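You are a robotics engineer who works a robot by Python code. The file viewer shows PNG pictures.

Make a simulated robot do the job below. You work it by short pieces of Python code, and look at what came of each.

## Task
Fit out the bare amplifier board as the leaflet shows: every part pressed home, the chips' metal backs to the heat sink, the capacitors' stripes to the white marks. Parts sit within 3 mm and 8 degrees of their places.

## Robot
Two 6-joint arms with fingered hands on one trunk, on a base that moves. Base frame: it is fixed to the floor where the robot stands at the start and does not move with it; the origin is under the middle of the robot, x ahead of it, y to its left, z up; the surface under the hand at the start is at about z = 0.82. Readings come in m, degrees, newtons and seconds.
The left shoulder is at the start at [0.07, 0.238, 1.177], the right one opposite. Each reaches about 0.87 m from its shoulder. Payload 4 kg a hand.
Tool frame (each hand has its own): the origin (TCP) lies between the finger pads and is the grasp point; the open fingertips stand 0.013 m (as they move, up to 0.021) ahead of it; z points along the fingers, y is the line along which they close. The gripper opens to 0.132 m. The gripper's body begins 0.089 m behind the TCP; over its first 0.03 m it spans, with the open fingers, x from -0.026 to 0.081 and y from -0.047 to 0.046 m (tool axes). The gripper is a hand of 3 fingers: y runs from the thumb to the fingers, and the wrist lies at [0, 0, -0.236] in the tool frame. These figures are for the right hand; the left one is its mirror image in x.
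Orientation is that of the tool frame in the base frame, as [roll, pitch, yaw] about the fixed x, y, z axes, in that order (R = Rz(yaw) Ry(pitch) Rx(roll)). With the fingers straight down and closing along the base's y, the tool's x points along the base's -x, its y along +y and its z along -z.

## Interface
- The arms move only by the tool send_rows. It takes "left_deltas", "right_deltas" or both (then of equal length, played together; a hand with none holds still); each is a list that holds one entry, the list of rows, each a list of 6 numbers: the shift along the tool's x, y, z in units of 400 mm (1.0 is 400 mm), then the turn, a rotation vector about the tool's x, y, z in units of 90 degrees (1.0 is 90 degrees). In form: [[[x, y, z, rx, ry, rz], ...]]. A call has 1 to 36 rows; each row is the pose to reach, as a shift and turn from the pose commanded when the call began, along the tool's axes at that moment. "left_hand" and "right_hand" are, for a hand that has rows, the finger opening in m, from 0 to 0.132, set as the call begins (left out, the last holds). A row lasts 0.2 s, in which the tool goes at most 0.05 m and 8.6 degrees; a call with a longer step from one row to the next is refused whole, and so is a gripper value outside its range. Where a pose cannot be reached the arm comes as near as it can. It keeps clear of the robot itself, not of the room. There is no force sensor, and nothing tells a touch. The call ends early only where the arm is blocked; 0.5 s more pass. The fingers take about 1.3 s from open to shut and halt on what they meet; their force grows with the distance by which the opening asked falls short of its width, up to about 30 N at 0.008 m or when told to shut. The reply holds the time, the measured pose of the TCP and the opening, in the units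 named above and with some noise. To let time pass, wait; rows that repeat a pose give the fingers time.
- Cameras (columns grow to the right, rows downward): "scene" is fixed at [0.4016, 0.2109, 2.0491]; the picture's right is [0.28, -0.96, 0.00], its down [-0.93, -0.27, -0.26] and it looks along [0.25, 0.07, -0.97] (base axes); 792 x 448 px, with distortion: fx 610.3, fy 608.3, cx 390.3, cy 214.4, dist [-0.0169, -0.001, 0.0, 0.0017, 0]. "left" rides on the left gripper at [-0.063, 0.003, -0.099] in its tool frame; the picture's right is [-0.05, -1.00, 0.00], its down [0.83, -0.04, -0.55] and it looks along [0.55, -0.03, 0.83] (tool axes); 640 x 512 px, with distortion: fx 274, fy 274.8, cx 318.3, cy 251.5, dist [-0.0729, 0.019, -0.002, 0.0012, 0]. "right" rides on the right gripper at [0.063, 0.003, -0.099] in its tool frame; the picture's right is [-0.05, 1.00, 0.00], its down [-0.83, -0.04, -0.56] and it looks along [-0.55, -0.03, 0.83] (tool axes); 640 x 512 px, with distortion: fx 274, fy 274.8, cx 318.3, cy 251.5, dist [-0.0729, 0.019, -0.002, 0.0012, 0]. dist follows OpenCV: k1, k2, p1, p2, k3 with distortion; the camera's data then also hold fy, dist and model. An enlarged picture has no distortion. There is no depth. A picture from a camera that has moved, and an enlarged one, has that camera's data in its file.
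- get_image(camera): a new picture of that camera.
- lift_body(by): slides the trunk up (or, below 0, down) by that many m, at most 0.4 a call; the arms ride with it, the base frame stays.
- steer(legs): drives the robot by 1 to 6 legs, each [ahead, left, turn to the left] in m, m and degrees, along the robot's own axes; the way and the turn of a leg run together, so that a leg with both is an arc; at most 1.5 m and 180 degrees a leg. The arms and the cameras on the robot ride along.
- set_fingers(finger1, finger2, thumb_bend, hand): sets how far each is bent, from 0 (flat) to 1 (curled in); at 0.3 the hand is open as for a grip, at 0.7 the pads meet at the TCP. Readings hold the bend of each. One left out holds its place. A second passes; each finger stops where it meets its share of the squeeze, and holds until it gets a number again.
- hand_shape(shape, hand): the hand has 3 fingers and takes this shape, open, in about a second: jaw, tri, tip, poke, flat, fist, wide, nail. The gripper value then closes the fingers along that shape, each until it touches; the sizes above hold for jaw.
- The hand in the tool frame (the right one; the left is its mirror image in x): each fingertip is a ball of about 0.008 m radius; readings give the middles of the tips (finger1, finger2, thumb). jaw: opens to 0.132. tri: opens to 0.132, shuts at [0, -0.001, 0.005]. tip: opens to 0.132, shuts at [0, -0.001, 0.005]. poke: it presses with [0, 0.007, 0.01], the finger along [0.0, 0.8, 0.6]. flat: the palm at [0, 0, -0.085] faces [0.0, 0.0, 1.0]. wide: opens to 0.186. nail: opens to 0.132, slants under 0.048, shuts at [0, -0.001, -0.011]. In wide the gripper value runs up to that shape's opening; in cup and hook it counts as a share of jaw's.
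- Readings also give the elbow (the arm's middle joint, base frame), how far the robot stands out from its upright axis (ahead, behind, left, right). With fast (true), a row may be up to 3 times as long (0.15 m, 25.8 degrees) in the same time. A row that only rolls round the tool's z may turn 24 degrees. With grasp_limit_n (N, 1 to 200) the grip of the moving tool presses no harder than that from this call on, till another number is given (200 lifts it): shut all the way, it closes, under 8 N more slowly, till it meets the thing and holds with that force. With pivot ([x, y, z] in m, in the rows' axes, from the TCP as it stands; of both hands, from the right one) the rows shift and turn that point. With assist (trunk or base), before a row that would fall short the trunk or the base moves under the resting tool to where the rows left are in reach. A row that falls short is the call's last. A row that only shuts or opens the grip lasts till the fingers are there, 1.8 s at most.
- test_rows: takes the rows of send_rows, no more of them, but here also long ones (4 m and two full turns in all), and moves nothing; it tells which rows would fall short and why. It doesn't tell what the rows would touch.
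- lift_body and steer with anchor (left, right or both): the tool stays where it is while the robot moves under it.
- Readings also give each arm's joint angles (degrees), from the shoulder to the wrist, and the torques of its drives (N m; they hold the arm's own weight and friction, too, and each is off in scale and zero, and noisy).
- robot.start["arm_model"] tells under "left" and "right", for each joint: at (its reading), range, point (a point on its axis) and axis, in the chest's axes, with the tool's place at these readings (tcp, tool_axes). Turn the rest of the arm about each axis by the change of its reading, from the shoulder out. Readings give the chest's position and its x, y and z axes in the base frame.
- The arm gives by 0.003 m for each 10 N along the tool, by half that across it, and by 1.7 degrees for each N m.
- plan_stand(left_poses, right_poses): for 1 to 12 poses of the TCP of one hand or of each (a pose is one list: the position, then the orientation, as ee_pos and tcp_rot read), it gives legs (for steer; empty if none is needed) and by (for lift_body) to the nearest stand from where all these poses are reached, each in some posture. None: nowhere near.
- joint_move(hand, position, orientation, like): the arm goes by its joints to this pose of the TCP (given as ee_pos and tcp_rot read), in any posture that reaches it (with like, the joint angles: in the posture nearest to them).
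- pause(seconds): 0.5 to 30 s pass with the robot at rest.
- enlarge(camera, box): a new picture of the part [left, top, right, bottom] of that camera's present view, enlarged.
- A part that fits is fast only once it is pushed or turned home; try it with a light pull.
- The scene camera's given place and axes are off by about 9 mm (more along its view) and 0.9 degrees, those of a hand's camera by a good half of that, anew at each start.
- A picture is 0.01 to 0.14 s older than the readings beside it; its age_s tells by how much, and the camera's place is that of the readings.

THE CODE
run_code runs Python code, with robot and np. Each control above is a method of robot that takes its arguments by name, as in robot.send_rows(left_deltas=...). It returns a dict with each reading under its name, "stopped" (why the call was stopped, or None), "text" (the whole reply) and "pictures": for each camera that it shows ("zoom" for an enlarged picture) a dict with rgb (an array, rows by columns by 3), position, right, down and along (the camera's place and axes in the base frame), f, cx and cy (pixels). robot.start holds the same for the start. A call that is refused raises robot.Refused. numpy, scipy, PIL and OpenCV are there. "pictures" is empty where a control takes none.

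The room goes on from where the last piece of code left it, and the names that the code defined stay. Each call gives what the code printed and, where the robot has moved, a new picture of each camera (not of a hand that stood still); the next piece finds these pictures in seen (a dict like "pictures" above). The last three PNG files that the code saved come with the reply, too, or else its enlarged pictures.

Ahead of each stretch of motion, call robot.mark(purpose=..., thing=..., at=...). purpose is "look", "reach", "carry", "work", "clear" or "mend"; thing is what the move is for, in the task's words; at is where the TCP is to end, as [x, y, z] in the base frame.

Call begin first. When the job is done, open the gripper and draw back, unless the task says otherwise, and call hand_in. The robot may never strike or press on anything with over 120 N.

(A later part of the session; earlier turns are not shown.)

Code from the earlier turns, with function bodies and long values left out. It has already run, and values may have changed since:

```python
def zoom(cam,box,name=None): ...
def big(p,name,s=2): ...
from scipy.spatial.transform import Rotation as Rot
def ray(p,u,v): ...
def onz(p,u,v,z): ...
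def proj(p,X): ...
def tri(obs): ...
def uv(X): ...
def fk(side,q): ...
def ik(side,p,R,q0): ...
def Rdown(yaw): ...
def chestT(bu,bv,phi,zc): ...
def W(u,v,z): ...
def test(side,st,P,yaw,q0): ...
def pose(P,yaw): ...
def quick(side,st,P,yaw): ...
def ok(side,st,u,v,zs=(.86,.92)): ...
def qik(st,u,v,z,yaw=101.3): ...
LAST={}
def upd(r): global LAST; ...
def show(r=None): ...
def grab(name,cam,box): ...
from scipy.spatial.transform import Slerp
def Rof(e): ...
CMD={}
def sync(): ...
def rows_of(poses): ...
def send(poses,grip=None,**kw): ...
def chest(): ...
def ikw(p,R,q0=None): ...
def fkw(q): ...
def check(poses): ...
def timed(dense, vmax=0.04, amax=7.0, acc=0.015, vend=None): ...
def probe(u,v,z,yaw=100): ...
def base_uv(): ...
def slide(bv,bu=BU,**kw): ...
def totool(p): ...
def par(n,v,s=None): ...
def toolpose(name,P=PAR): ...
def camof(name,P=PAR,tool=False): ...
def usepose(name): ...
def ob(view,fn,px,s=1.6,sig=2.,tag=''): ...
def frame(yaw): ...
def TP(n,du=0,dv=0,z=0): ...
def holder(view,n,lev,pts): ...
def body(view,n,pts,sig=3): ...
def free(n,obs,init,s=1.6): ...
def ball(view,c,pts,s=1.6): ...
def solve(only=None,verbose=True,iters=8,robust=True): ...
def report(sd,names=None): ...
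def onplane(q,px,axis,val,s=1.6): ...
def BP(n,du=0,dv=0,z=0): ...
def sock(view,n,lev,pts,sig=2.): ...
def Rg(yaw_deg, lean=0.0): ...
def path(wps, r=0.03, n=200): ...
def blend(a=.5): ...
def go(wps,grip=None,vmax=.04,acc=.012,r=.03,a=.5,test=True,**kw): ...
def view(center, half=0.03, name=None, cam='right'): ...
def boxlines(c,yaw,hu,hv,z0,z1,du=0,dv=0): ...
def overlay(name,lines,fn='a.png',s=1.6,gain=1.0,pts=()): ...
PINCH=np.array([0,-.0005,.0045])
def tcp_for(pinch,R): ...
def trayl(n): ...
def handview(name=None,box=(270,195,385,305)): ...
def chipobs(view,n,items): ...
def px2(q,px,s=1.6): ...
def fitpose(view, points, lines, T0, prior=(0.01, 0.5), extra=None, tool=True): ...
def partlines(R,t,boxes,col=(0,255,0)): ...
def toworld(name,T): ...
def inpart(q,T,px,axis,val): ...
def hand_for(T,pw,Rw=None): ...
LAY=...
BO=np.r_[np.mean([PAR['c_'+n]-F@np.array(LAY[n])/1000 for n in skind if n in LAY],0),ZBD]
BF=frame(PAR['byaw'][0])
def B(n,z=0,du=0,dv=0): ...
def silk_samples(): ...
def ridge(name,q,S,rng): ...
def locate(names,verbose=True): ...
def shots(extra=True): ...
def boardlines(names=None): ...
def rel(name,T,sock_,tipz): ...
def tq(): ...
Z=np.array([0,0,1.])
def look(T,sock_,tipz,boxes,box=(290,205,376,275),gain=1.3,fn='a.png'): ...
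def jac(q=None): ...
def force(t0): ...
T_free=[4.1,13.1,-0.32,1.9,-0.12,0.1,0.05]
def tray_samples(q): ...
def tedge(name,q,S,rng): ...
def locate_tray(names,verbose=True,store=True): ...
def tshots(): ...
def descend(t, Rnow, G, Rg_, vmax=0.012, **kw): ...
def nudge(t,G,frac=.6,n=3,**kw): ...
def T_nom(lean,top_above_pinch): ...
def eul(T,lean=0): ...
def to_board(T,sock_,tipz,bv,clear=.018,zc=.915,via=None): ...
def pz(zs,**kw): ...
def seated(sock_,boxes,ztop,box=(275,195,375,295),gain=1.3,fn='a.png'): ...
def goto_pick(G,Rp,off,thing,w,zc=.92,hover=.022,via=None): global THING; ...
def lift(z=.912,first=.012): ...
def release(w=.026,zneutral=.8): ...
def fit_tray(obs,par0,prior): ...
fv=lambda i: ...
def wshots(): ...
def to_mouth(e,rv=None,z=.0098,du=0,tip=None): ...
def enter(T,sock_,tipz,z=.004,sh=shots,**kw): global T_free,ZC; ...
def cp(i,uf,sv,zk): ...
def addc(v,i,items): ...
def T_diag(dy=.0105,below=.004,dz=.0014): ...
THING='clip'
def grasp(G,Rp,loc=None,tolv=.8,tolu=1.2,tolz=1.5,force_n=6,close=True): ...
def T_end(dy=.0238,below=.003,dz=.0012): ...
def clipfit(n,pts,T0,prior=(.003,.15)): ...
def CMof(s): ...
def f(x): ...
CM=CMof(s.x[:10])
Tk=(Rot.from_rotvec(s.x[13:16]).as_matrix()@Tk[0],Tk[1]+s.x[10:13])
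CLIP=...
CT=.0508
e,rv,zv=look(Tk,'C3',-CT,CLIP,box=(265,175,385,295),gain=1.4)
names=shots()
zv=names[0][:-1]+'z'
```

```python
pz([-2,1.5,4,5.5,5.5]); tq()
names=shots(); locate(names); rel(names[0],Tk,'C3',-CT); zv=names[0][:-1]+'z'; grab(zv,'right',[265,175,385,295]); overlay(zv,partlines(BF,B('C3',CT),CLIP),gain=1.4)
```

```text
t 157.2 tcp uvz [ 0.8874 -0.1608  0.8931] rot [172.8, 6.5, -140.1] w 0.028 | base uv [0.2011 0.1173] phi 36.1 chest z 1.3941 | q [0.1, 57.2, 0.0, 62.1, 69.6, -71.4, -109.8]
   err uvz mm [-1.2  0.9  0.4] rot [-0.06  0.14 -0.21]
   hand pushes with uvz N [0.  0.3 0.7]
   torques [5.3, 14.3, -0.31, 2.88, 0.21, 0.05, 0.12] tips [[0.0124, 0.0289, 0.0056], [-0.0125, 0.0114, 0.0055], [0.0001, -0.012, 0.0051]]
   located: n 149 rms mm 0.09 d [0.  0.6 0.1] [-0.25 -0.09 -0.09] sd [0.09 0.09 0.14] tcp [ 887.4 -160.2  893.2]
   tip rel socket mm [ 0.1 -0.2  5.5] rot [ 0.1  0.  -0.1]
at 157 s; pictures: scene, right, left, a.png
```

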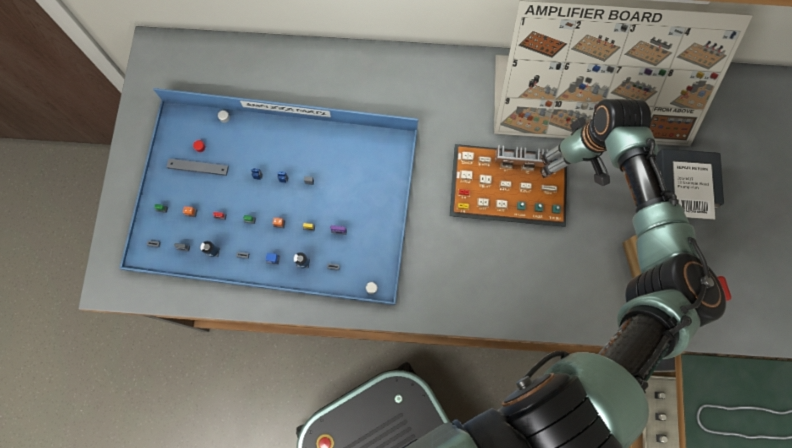

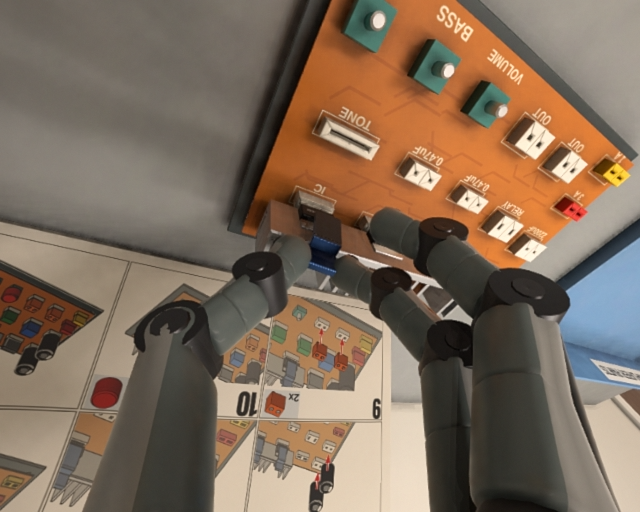

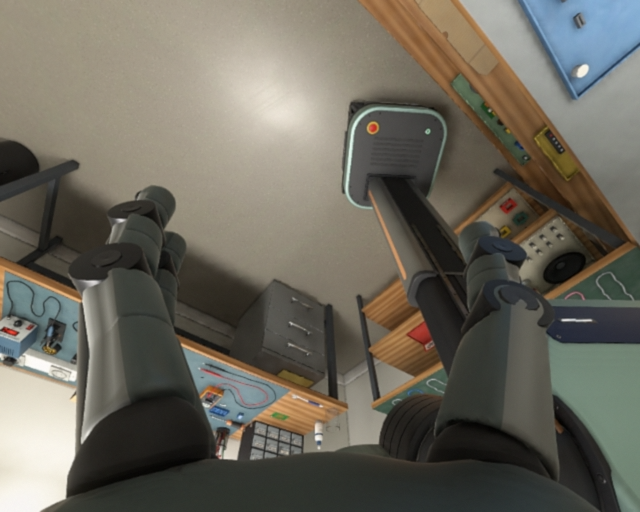

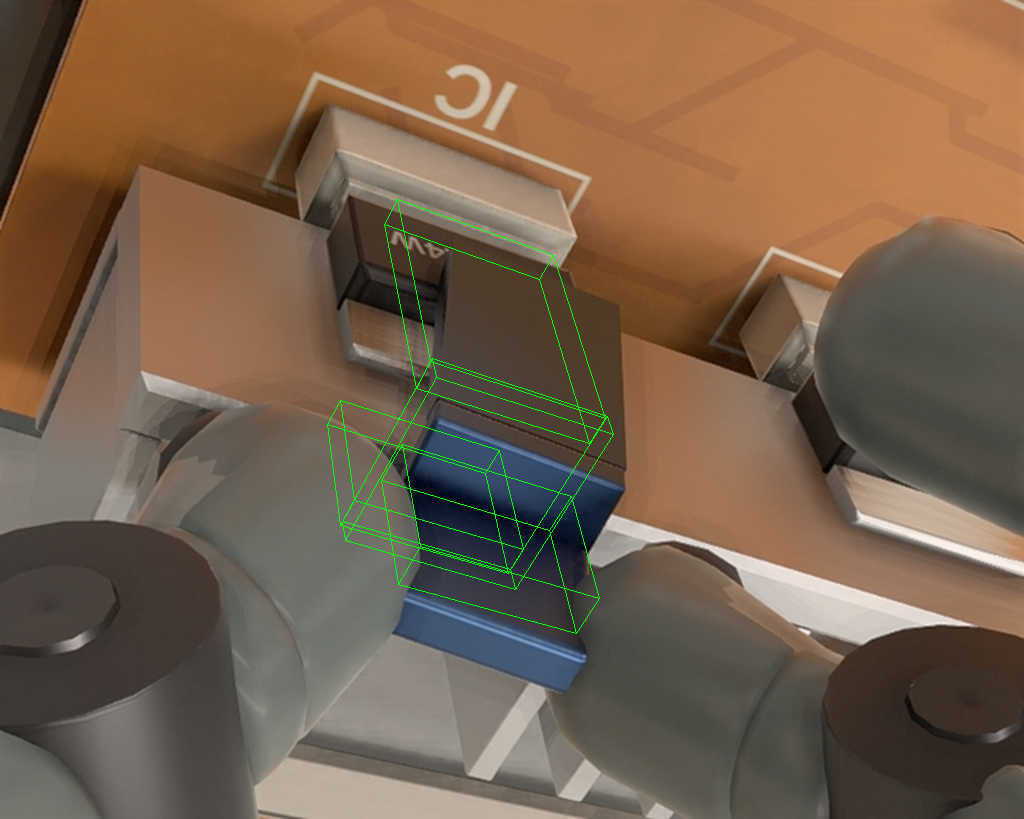

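```python
Tk=clipfit(zv,{'f-':(450,250),'f+':(621,304),'l-':(437,397),'l+':(626,467),'p--':(438,419),'p-+':(624,487),'t-+':(587,655),'t++':(568,692),'t--':(404,592),'t+-':(394,631)},Tk,prior=(.0012,.2))
e,rv=rel(zv,Tk,'C3',-.02); e0,_=rel(zv,Tk,'C3',0)
```

```text
res [ 1.  -1.9 -2.3  0.7  1.4  3.   0.5  0.3  0.1  1.9  2.   0.4  2.8 -1.2  1.7 -1.6 -1.5 -0.5 -5.5 -1.  -0.5 -1.1  1.5 -0.9 -0.2 -0.4]
t mm [-6.9  0.5  2.9] sd [0.4 0.1 0.5] rot sd [0.3 0.4 0.5]
tips in clip [array([-29. ,  17.8,  -5.4]), array([ 0.8, 12.2, -2.7]), array([ -1. , -14.3,  -2.1])] turn [9.6 2.1 4.8]
   tip rel socket mm [ 0.5  2.5 34.7] rot [9.7 2.1 4.7]
   tip rel socket mm [ 1.4 -0.8 54.4] rot [9.7 2.1 4.7]
at 157 s; pictures: none, as the robot has not moved
```

```python
robot.mark(purpose='mend',thing='clip',at=list(CMD['p']-Z*.004))
Rw,pw=toworld(zv,Tk); t,R=toolpose(zv); piv=pw+Rw@[0,0,-.013]
dR=Rot.from_rotvec(-BF@(rv*[.75,.3,.5])).as_matrix(); goal=B('C3',piv[2]-BO[2])
d=(goal-piv)*[1,1,0]+(dR-np.eye(3))@(t-piv); d=d-BF@[(BF.T@(goal-piv))[0]*.6,0,0]; print((uv(d)*1000).round(1))
p=CMD['p']; R0_=CMD['R']; sl=Slerp([0,1],Rot.from_matrix([R0_,dR@R0_]))
rows=[(p+d*k,sl(k).as_matrix()) for k in (.3,.65,1)]+[(p+d-Z*z,dR@R0_) for z in (.0015,.003,.0045,.006)]
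send(rows); force(T_free); tq()
names=shots(); locate(names); zv=names[0][:-1]+'z'; grab(zv,'right',[265,175,385,295]); overlay(zv,partlines(BF,B('C3',CT),CLIP),gain=1.4)
```

```text
[-0.7  0.8  0.6]
t 158.9 tcp uvz [ 0.888  -0.1608  0.8891] rot [179.3, 3.8, -141.6] w 0.0276 | base uv [0.2011 0.1172] phi 36.1 chest z 1.3941 | q [0.8, 55.1, 0.0, 66.1, 58.6, -73.6, -101.4]
   err uvz mm [0.1 0.  1.8] rot [0.22 0.14 0.04]
   hand pushes with uvz N [ 0.8  0.1 -3.6]
   torques [5.36, 12.09, -0.46, 2.07, -0.23, -0.04, 0.07] tips [[0.0124, 0.0289, 0.0056], [-0.0123, 0.0132, 0.0063], [0.0003, -0.0105, 0.0042]]
   located: n 93 rms mm 0.06 d [-0.3  1.6  0.6] [-0.27 -0.15 -0.09] sd [0.13 0.12 0.16] tcp [ 887.7 -159.3  889.7]
at 159 s; pictures: scene, right, a.png
```

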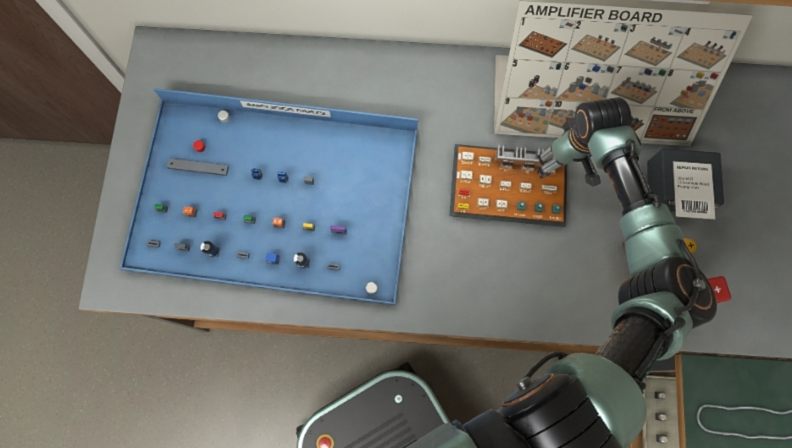

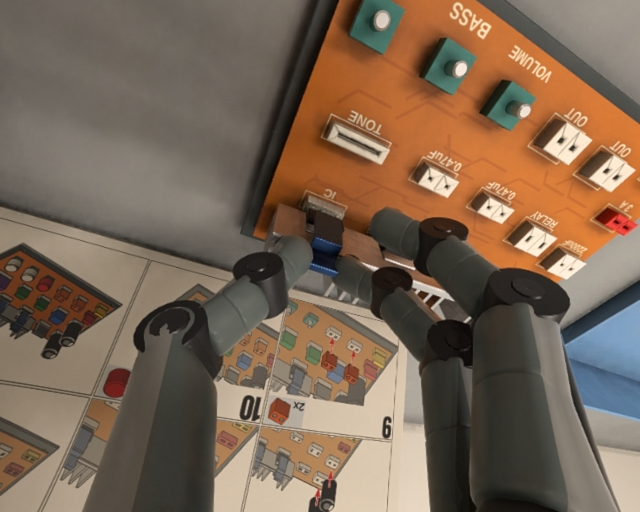

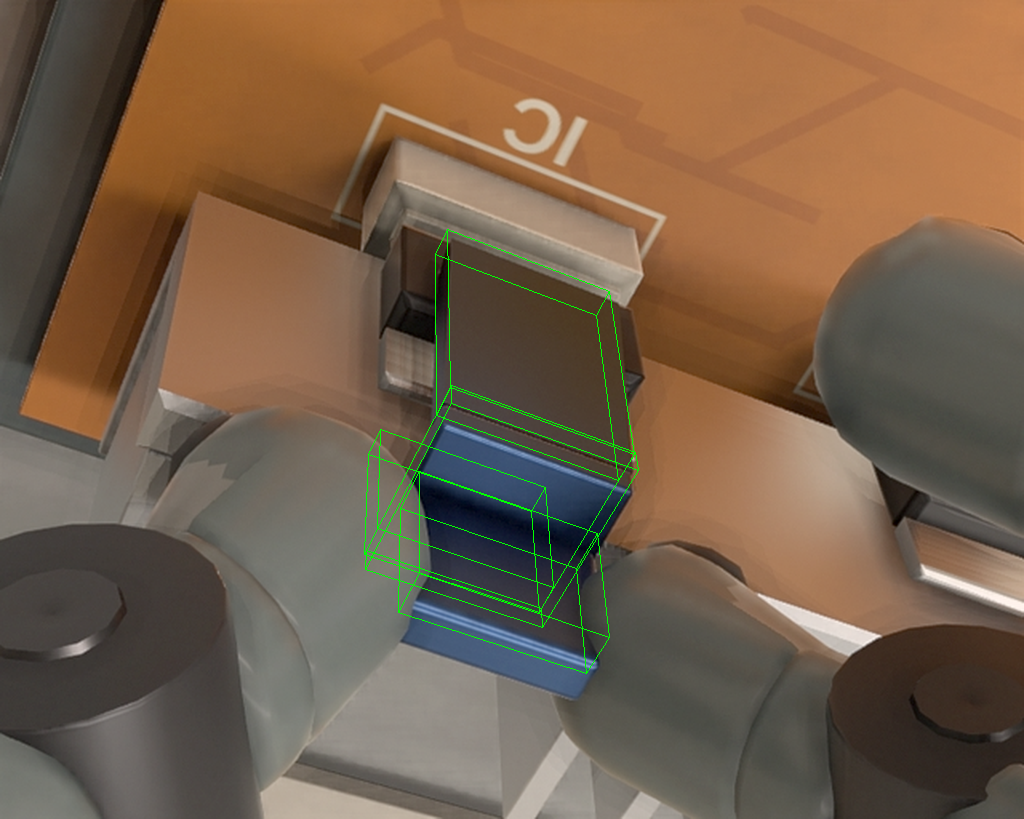

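```python
p=robot.get_image(camera='right')['pictures']['right']; big(p,'a.png',1.6)
q=zoom('right',[255,180,395,320]); big(q,'b.png',1.6)
s=robot.get_image(camera='scene')['pictures']['scene']; big(s,'c.png',1.6)
show(); tq(); print(PINCH, LAY)
```

```text
t 158.9 tcp uvz [ 0.888  -0.1608  0.8891] rot [179.3, 3.8, -141.6] w 0.0276 | base uv [0.2011 0.1172] phi 36.1 chest z 1.3941 | q [0.8, 55.1, 0.0, 66.1, 58.6, -73.6, -101.4]
   torques [5.36, 12.09, -0.46, 2.07, -0.23, -0.04, 0.07] tips [[0.0124, 0.0289, 0.0056], [-0.0123, 0.0132, 0.0063], [0.0003, -0.0105, 0.0042]]
[ 0.     -0.0005  0.0045] {'IC1': (37, 10), 'IC2': (37, -35), 'IC3': (37, -80), 'SH1': (54, 20), 'SH2': (54, -90), 'FM1': (-4, 10), 'FM2': (-4, -32), 'CP1': (50, 92), 'CP2': (8, 92), 'BR': (46, 56), 'RL': (2, 52), 'TN': (-4, -80), 'F3': (-30, 94), 'F1': (-60, 94), 'O1': (-48, 54), 'O2': (-48, 16), 'K1': (-48, -24), 'K2': (-48, -60), 'K3': (-48, -96), 'HS': (54, -35), 'C1': (39.5, 10), 'C2': (39.5, -35), 'C3': (39.5, -80)}
at 159 s; pictures: a.png, b.png, c.png
```

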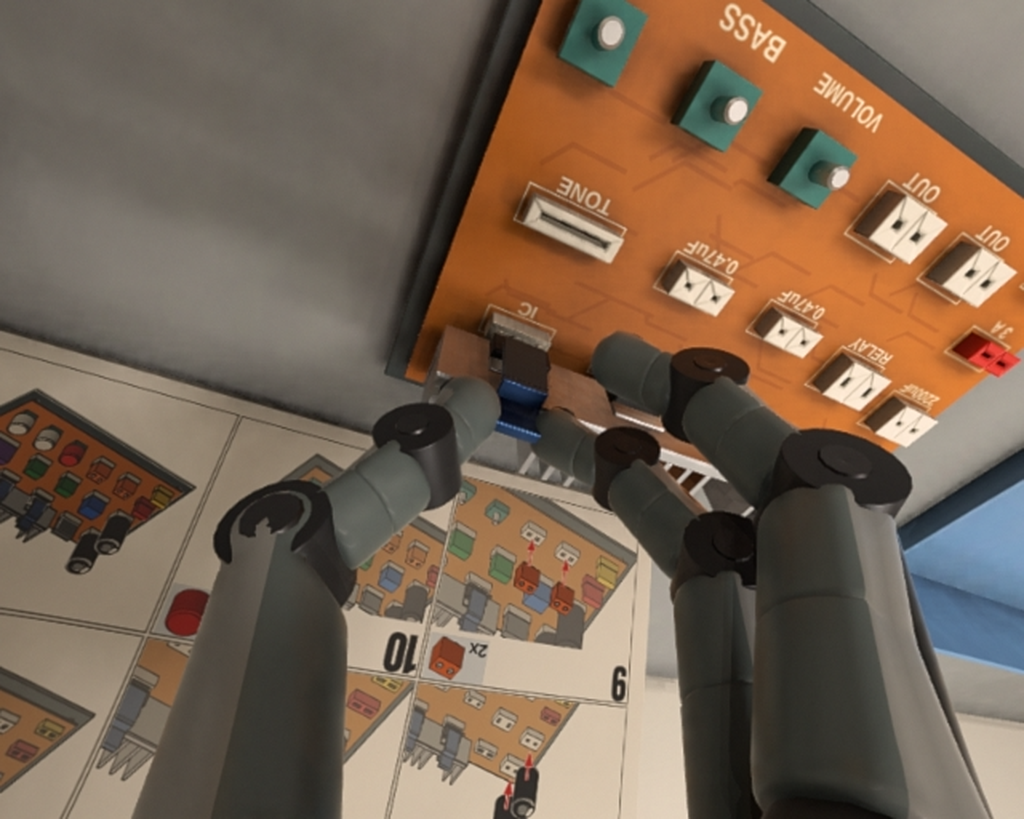

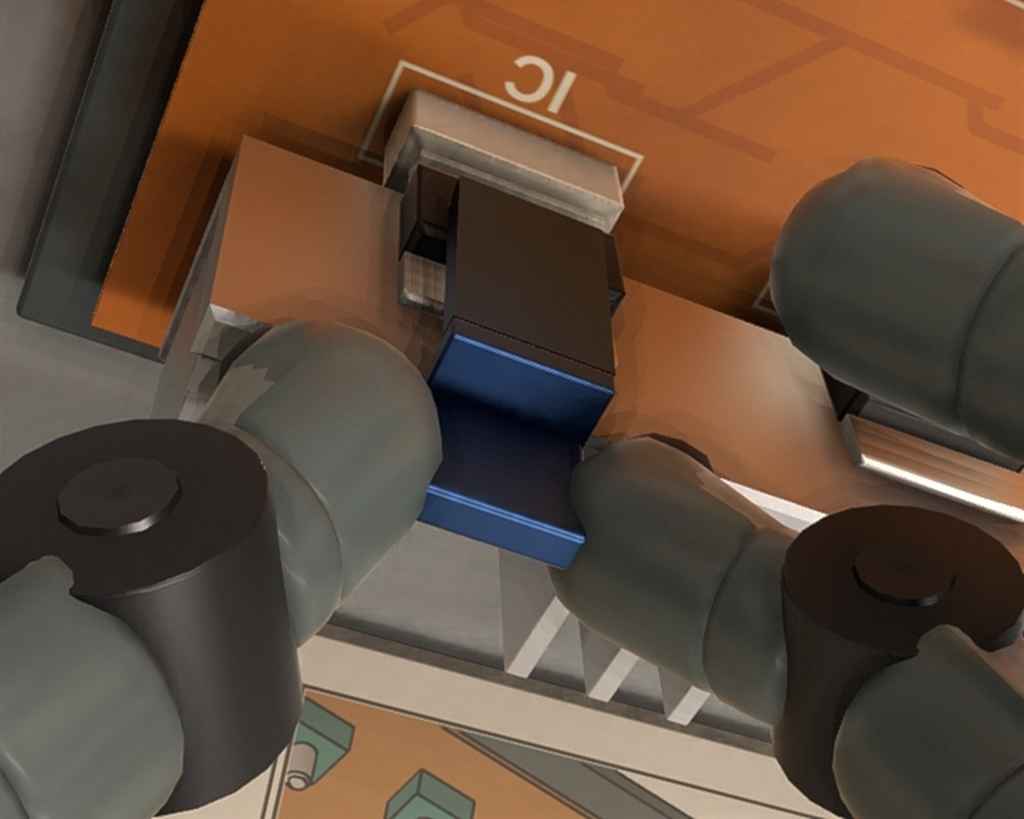

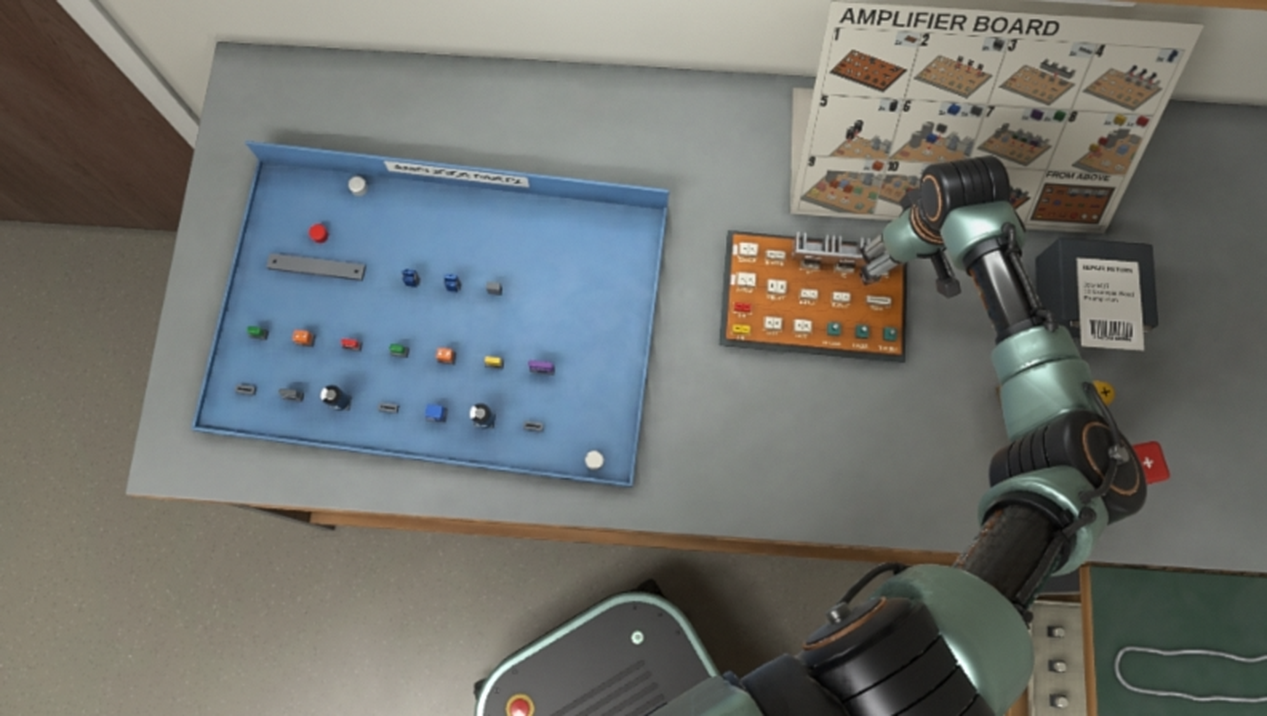

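```python
print(LAST['right_bend'],THING)
robot.mark(purpose='mend',thing=THING,at=list(CMD['p']+Z*.005))
upd(robot.set_fingers(finger2=.645,thumb_bend=.66,hand='right')); show(); tq()
p=CMD['p'].copy();R=CMD['R']
send([(p+Z*.0025,R),(p+Z*.005,R)]); tq()
z=seated('C3',CLIP,CT,box=(270,195,370,295))
t,Rr=toolpose(z)
print('tips rel seat top',[(BF.T@(t+Rr@np.array(x)-B('C3',CT))*1000).round(1) for x in LAST['right_fingertips']])
```

```text
[0.57, 0.67, 0.7] clip
t 160.1 tcp uvz [ 0.8876 -0.161   0.8903] rot [179.6, 3.9, -141.8] w 0.033 | base uv [0.2011 0.1172] phi 36.1 chest z 1.3941 | q [0.8, 55.2, 0.0, 66.2, 58.4, -73.6, -101.3]
   torques [4.55, 10.7, -0.29, 2.8, 0.44, -0.18, 0.1] tips [[0.0124, 0.0289, 0.0056], [-0.0117, 0.0176, 0.0061], [-0.0001, -0.017, 0.0067]]
t 161.0 tcp uvz [ 0.8892 -0.1613  0.8917] rot [179.4, 3.8, -141.8] w 0.0329 | base uv [0.2011 0.1173] phi 36.1 chest z 1.394 | q [0.2, 55.7, 0.0, 66.7, 59.2, -73.7, -101.0]
   err uvz mm [ 1.3 -0.4 -0.6] rot [ 0.13  0.1  -0.17]
   torques [6.16, 12.72, -0.32, 2.46, -0.09, -0.14, 0.0] tips [[0.0124, 0.0289, 0.0056], [-0.012, 0.0178, 0.0054], [-0.0003, -0.017, 0.0053]]
   located: n 97 rms mm 0.07 d [-1.9  0.6  0.9] [-0.24 -0.09  0.07] sd [0.13 0.12 0.16] tcp [ 887.4 -160.7  892.6]
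   view r69_z
tips rel seat top [array([-28.4,  14.9,  -1.2]), array([-1.6, 16. ,  0.6]), array([  3.7, -20.3,  -0.3])]
at 161 s; pictures: scene, right, a.png
```

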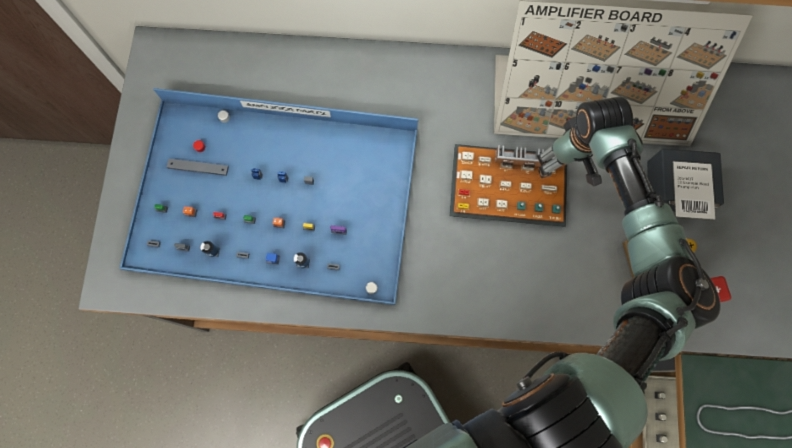

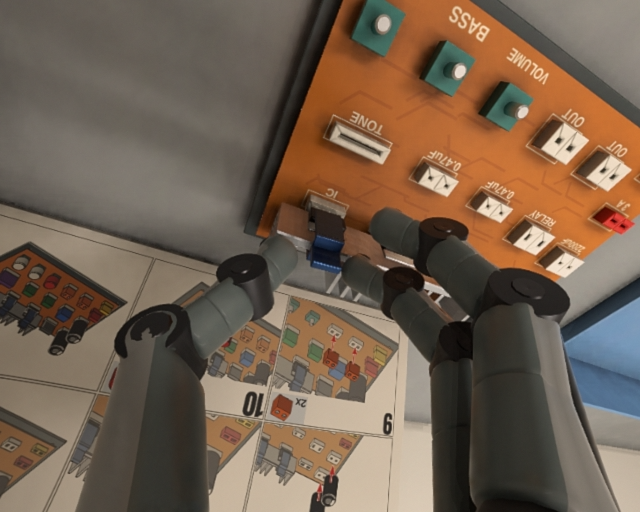

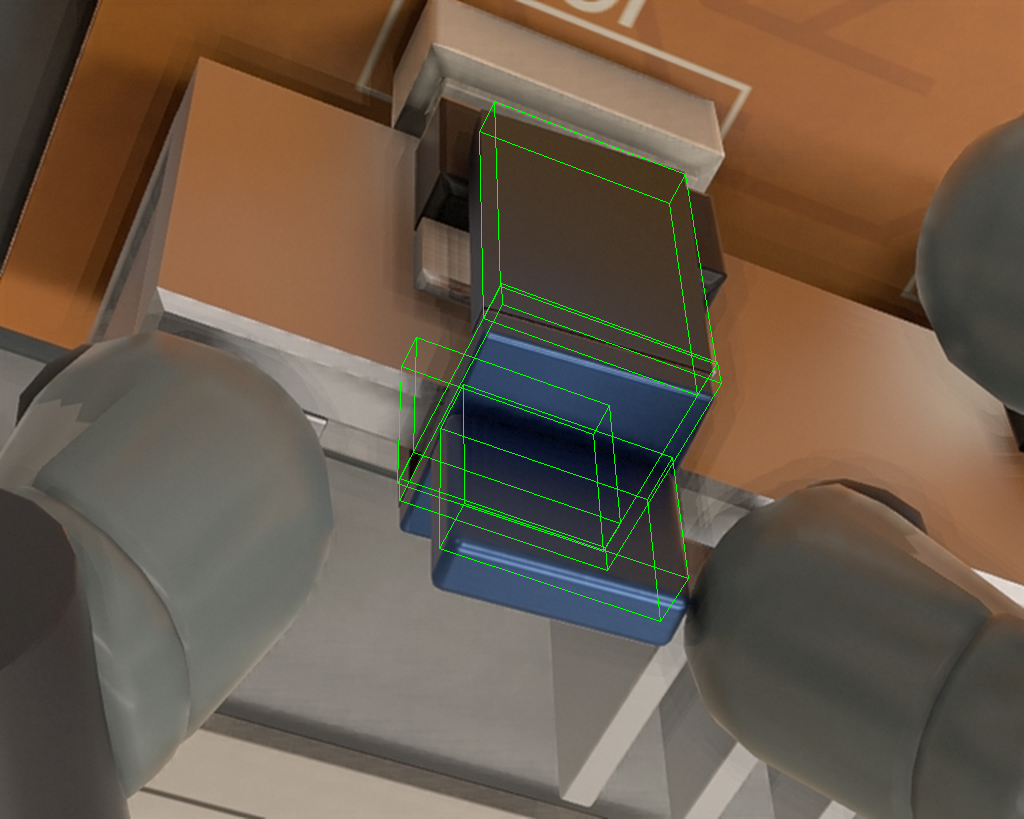

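```python
def clipworld(z,pts,sock_,prior=(.003,.1)):
    T=fitpose(z,[(CM[k],px) for k,px in pts.items()],[],(BF,B(sock_,CT)),prior=prior,tool=False)
    print('top rel seat',(BF.T@(T[1]-B(sock_,CT))*1000).round(1),'rot',np.degrees(Rot.from_matrix(BF.T@T[0]).as_rotvec()).round(1)); return T
Tw=clipworld(z,{'t--':(455,540),'t-+':(690,603),'t+-':(431,587),'t++':(667,647),'p--':(488,333),'p-+':(712,398),'p+-':(399,531),'f-':(485,112),'f+':(686,175)},'C3')
overlay(z,partlines(*Tw,CLIP),'a.png',gain=1.5)
```

```text
res [-0.5  0.1 -0.9 -0.4  0.9 -0.1 -1.6 -0.3 -0.8 -0.   3.1  0.7  0.7  0.1 -0.6  0.2 -0.4 -0.2 -0.  -0.1  1.  -0.1  0.3  0.7]
t mm [905.   22.1 890.5] sd [0.3 0.2 0.4] rot sd [0.2 0.3 0.4]
top rel seat [-0.2 -0.4  2.9] rot [-0.1  1.8  4.2]
at 161 s; pictures: a.png
```

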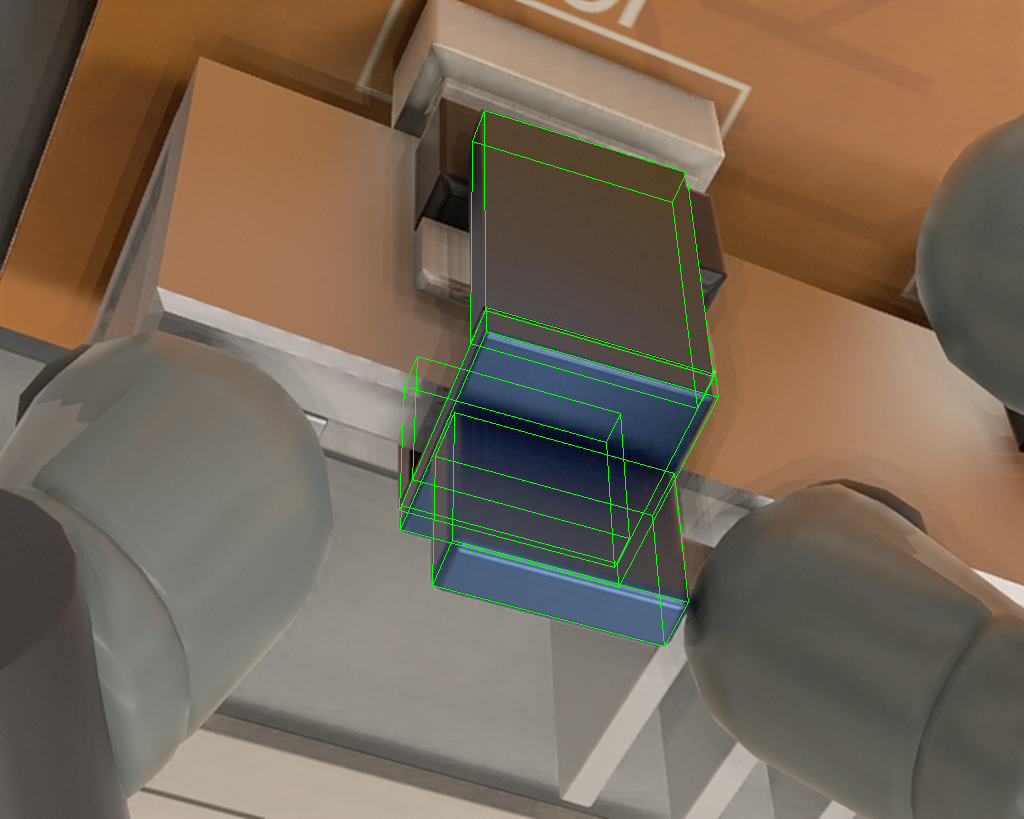

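```python
p=CMD['p'].copy();R=CMD['R']; d=BF@np.array([0,.0008,0])
send([(p+Z*.002+d*.5,R),(p+Z*.0037+d,R)])
upd(robot.set_fingers(finger2=.70,thumb_bend=.71,hand='right')); show(); tq()
z=seated('C3',CLIP,CT,box=(270,195,370,295))
t,Rr=toolpose(z)
print('tips rel seat top',[(BF.T@(t+Rr@np.array(x)-B('C3',CT))*1000).round(1) for x in LAST['right_fingertips']])
```

```text
t 161.9 tcp uvz [ 0.8884 -0.1599  0.8955] rot [179.3, 3.8, -141.8] w 0.0316 | base uv [0.2011 0.1172] phi 36.1 chest z 1.3938 | q [0.0, 56.1, 0.0, 67.5, 59.5, -74.0, -100.4]
   err uvz mm [ 0.5  0.2 -0.5] rot [ 0.22  0.14 -0.16]
t 162.9 tcp uvz [ 0.8878 -0.1603  0.8963] rot [179.4, 3.8, -141.6] w 0.0229 | base uv [0.2011 0.1172] phi 36.1 chest z 1.3938 | q [0.1, 56.2, 0.0, 67.6, 59.6, -74.0, -100.4]
   torques [4.55, 12.27, -0.18, 2.78, 0.26, -0.18, 0.06] tips [[0.0124, 0.0289, 0.0056], [-0.0133, 0.0153, 0.0081], [-0.0001, -0.0069, 0.003]]
   located: n 102 rms mm 0.07 d [0.2 1.4 0.9] [-0.13 -0.13 -0.14] sd [0.13 0.11 0.16] tcp [ 888.  -158.9  897.2]
   view r70_z
tips rel seat top [array([-27.8,  16.7,   3.4]), array([ 1.4, 16.3,  2.6]), array([-0.6, -9.6,  6.6])]
at 163 s; pictures: scene, right, a.png
```

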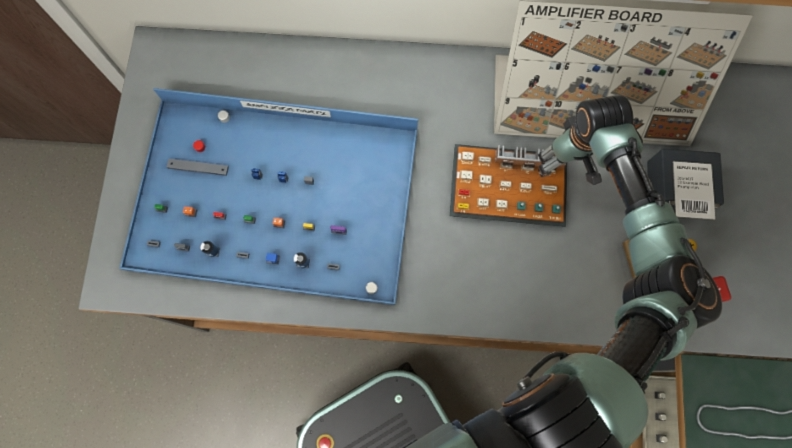

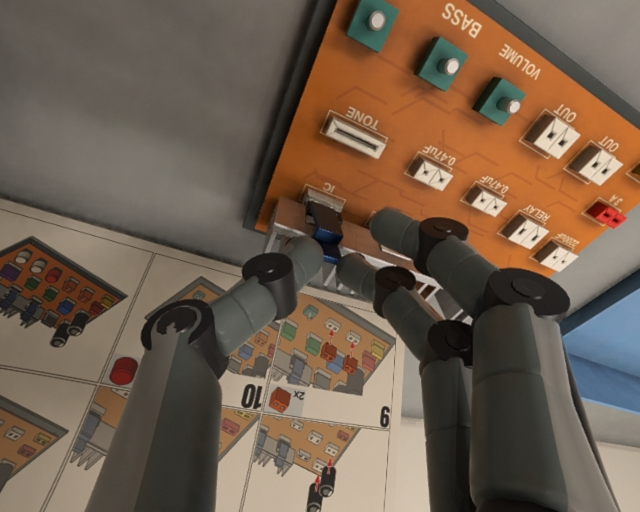

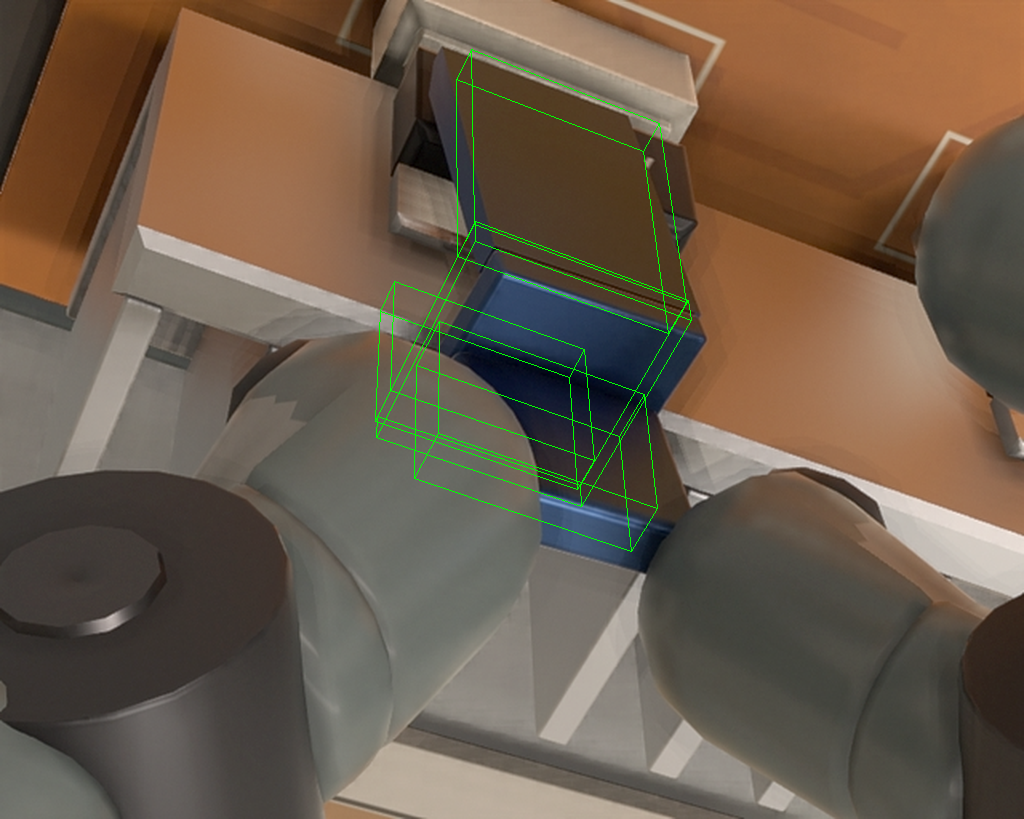

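```python
upd(robot.set_fingers(finger2=.60,thumb_bend=.675,hand='right')); show(); tq()
z=seated('C3',CLIP,CT,box=(270,195,370,295))
t,Rr=toolpose(z)
print('tips rel seat top',[(BF.T@(t+Rr@np.array(x)-B('C3',CT))*1000).round(1) for x in LAST['right_fingertips']])
```

```text
t 164.0 tcp uvz [ 0.8869 -0.1598  0.8953] rot [179.3, 3.8, -141.7] w 0.0306 | base uv [0.201  0.1173] phi 36.1 chest z 1.3938 | q [0.1, 56.1, 0.0, 67.5, 59.5, -74.0, -100.4]
   torques [6.34, 12.6, -0.19, 2.35, -0.1, -0.11, 0.0] tips [[0.0124, 0.0289, 0.0056], [-0.0122, 0.0239, 0.0056], [-0.0006, -0.0152, 0.0032]]
   located: n 105 rms mm 0.07 d [0.7 1.  1.1] [-0.26 -0.12 -0.04] sd [0.13 0.11 0.16] tcp [ 887.6 -158.7  896.4]
   view r71_z
tips rel seat top [array([-28.2,  16.9,   2.7]), array([-4. , 23.5,  4.3]), array([  3.2, -16.6,   5.6])]
at 164 s; pictures: scene, right, a.png
```

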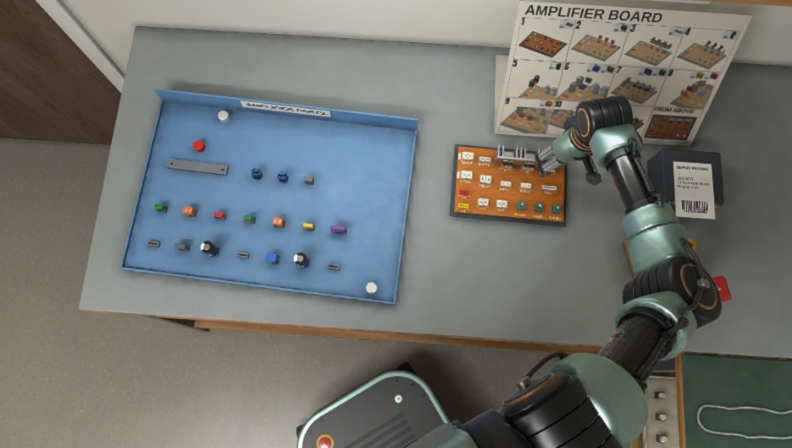

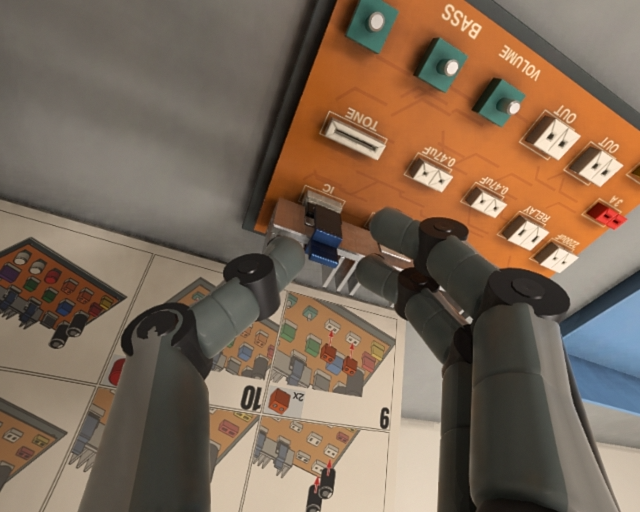

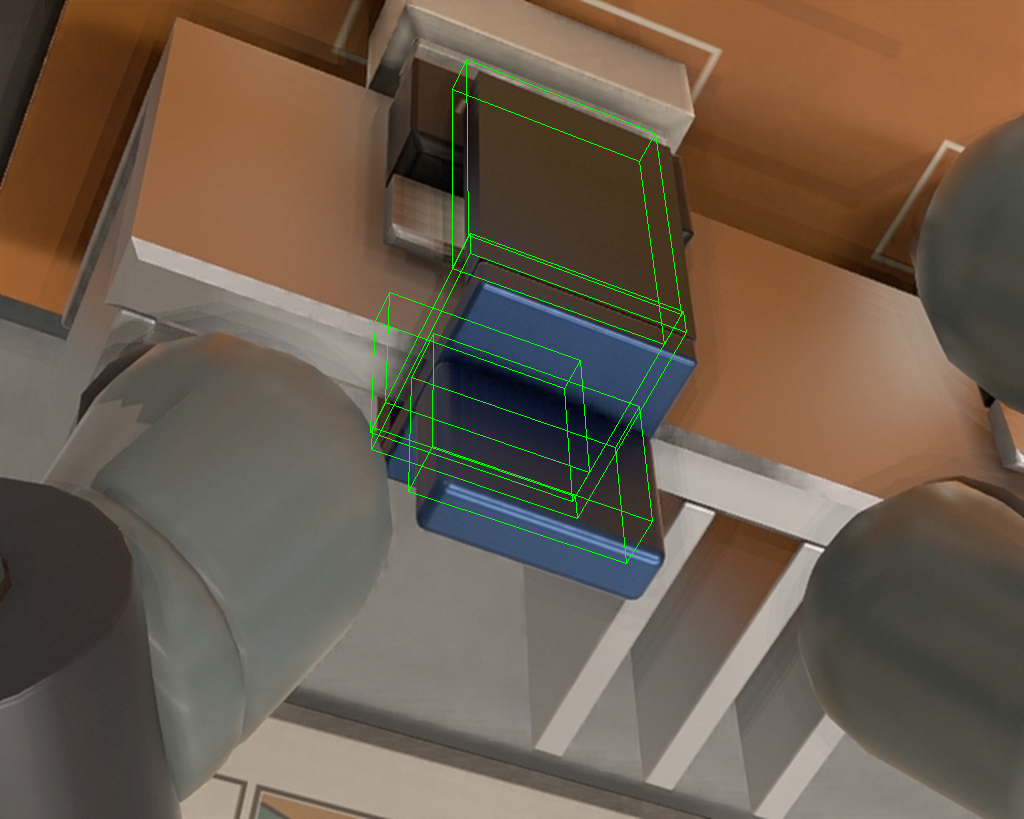

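```python
Tw=clipworld(z,{'t--':(447,483),'t-+':(665,556),'t+-':(415,524),'t++':(638,601),'p--':(479,280),'p-+':(696,362),'f-':(478,73),'f+':(667,141)},'C3')
tw=t+Rr@np.array([0,-.0150,.0045]); ey=Rr[:,1]*[1,1,0]
tgt=Tw[1]+ey*.0015+Z*.0135; d=tgt-tw; print('move',(BF.T@d*1000).round(1))
p=CMD['p'].copy();R=CMD['R']
robot.mark(purpose='mend',thing=THING,at=list(p+d))
go([(p+Z*(d[2]+.001)+d*[.1,.1,0],R),(p+d+Z*.0005,R)],vmax=.008,acc=.003,a=0,r=.004,test=False)
z=seated('C3',CLIP,CT+.003,box=(250,180,370,300))
t,Rr=toolpose(z)
print('tips rel clip top',[(BF.T@(t+Rr@np.array(x)-Tw[1])*1000).round(1) for x in LAST['right_fingertips']]); tq()
```

```text
res [-2.1 -0.5 -0.5 -0.3  1.3  1.3 -0.9 -1.6  0.9  1.3  2.1 -0.3 -1.  -1.3  0.1  1.5 -0.   0.2  0.9 -0.2  0.3 -0. ]
t mm [905.   23.1 890.2] sd [0.3 0.3 0.5] rot sd [0.3 0.3 0.4]
top rel seat [0.1 0.6 2.7] rot [-0.6  2.  -0.2]
move [-3.3 18.6 11.9]
t 165.9 tcp uvz [ 0.8846 -0.1417  0.9089] rot [179.3, 3.8, -141.7] w 0.0305 | base uv [0.2011 0.1172] phi 36.1 chest z 1.3938 | q [-0.6, 56.6, 0.0, 72.1, 59.2, -75.9, -96.4]
   err uvz mm [-0.  -0.2  0.5] rot [ 0.22  0.14 -0.06]
   located: n 161 rms mm 0.09 d [-0.2  1.3  0.3] [-0.2  -0.27 -0.08] sd [0.13 0.09 0.12] tcp [ 884.4 -140.4  909.2]
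   view r72_z
tips rel clip top [array([-31.4,  34.7,  12.8]), array([-7.3, 41.3, 14.4]), array([-0.3,  1.7, 14.7])]
   torques [5.52, 13.2, -0.39, 3.14, -0.02, -0.11, 0.08] tips [[0.0124, 0.0289, 0.0056], [-0.0122, 0.0239, 0.0056], [-0.0005, -0.0146, 0.0043]]
at 166 s; pictures: scene, right, a.png
```

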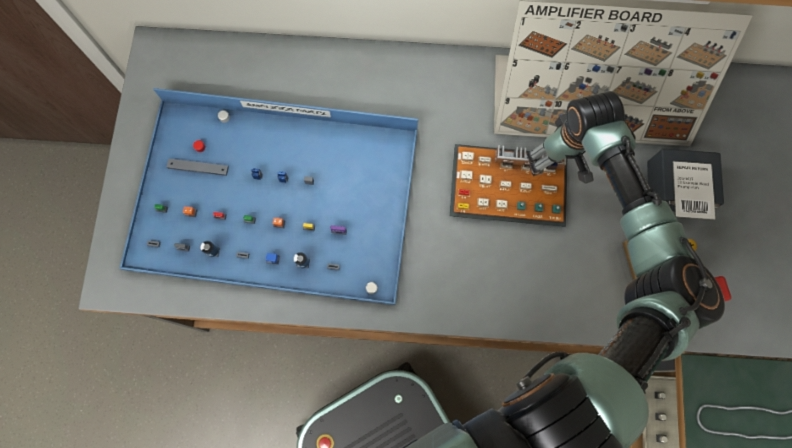

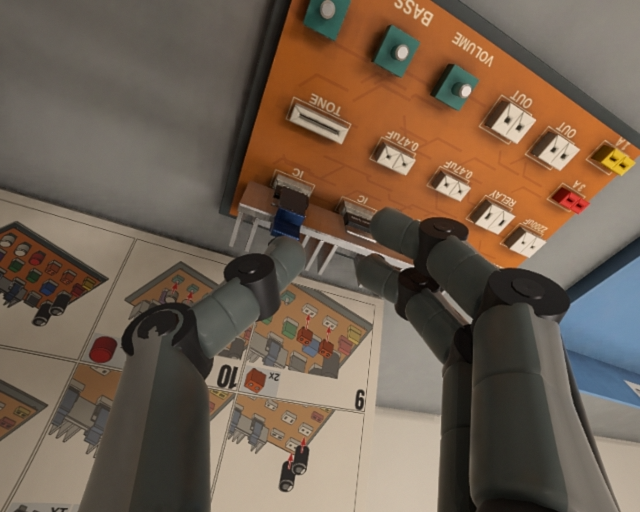

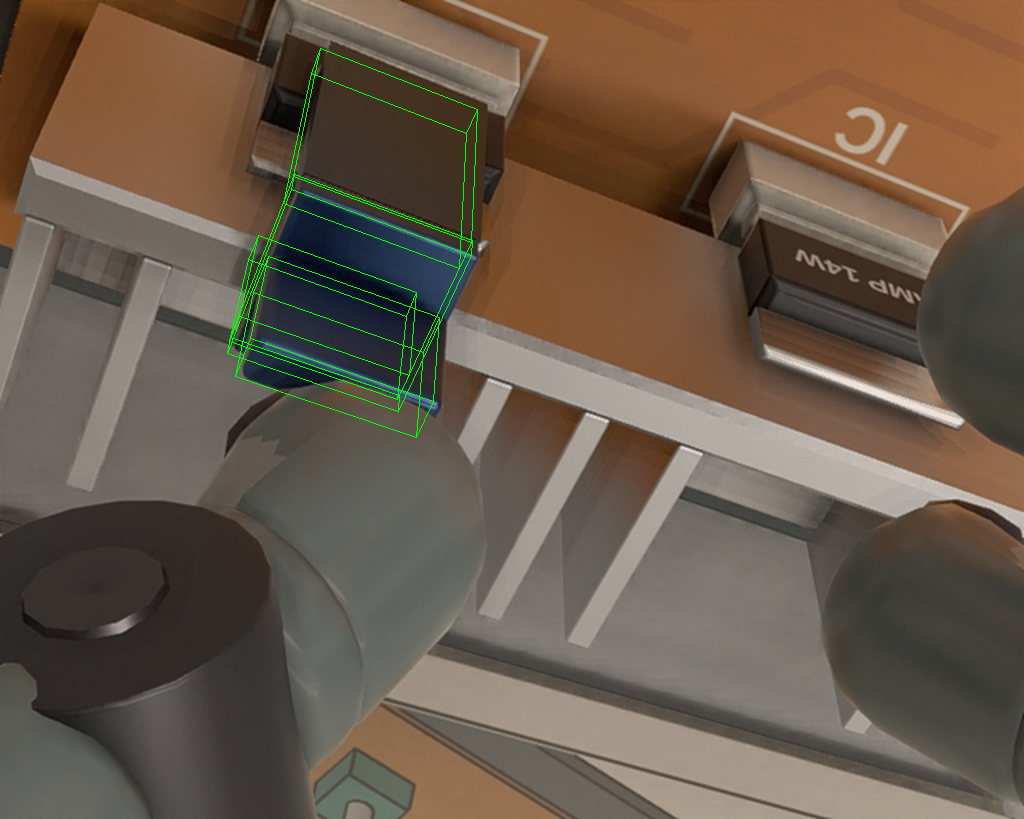

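```python
T_free=list(LAST['right_joint torques']); ZC=CMD['p'][2]-.0147-.0027   # command height at which the thumb's middle is level with the seated tab top
robot.mark(purpose='work',thing=THING,at=list(CMD['p']-Z*.012))
pz([15.5,13.5,11.5,10,8.5,7.5])
z=seated('C3',CLIP,CT,box=(250,190,350,290))
t,Rr=toolpose(z)
print('tips rel seat top',[(BF.T@(t+Rr@np.array(x)-B('C3',CT))*1000).round(1) for x in LAST['right_fingertips']]); tq()
```

```text
t 167.5 tcp uvz [ 0.8834 -0.1412  0.9015] rot [179.7, 3.9, -141.6] w 0.0303 | base uv [0.2011 0.1172] phi 36.1 chest z 1.3929 | q [0.1, 55.3, 0.0, 71.2, 57.5, -75.6, -97.0]
   err uvz mm [-1.2  0.2  3. ] rot [-0.09 -0.13  0.01]
   hand pushes with uvz N [ 0.2  2.  -7.2]
   located: n 155 rms mm 0.08 d [1.  1.3 1.1] [-0.22 -0.33 -0.11] sd [0.12 0.08 0.12] tcp [ 884.3 -139.9  902.6]
   view r73_z
tips rel seat top [array([-31.3,  35.7,   8.6]), array([-7.2, 42.3, 10.4]), array([-0.2,  2.7, 10.8])]
   torques [4.48, 9.58, -0.35, 2.24, 0.42, -0.09, 0.04] tips [[0.0124, 0.0289, 0.0056], [-0.0122, 0.0239, 0.0056], [-0.0005, -0.0146, 0.0043]]
at 167 s; pictures: scene, right, a.png
```

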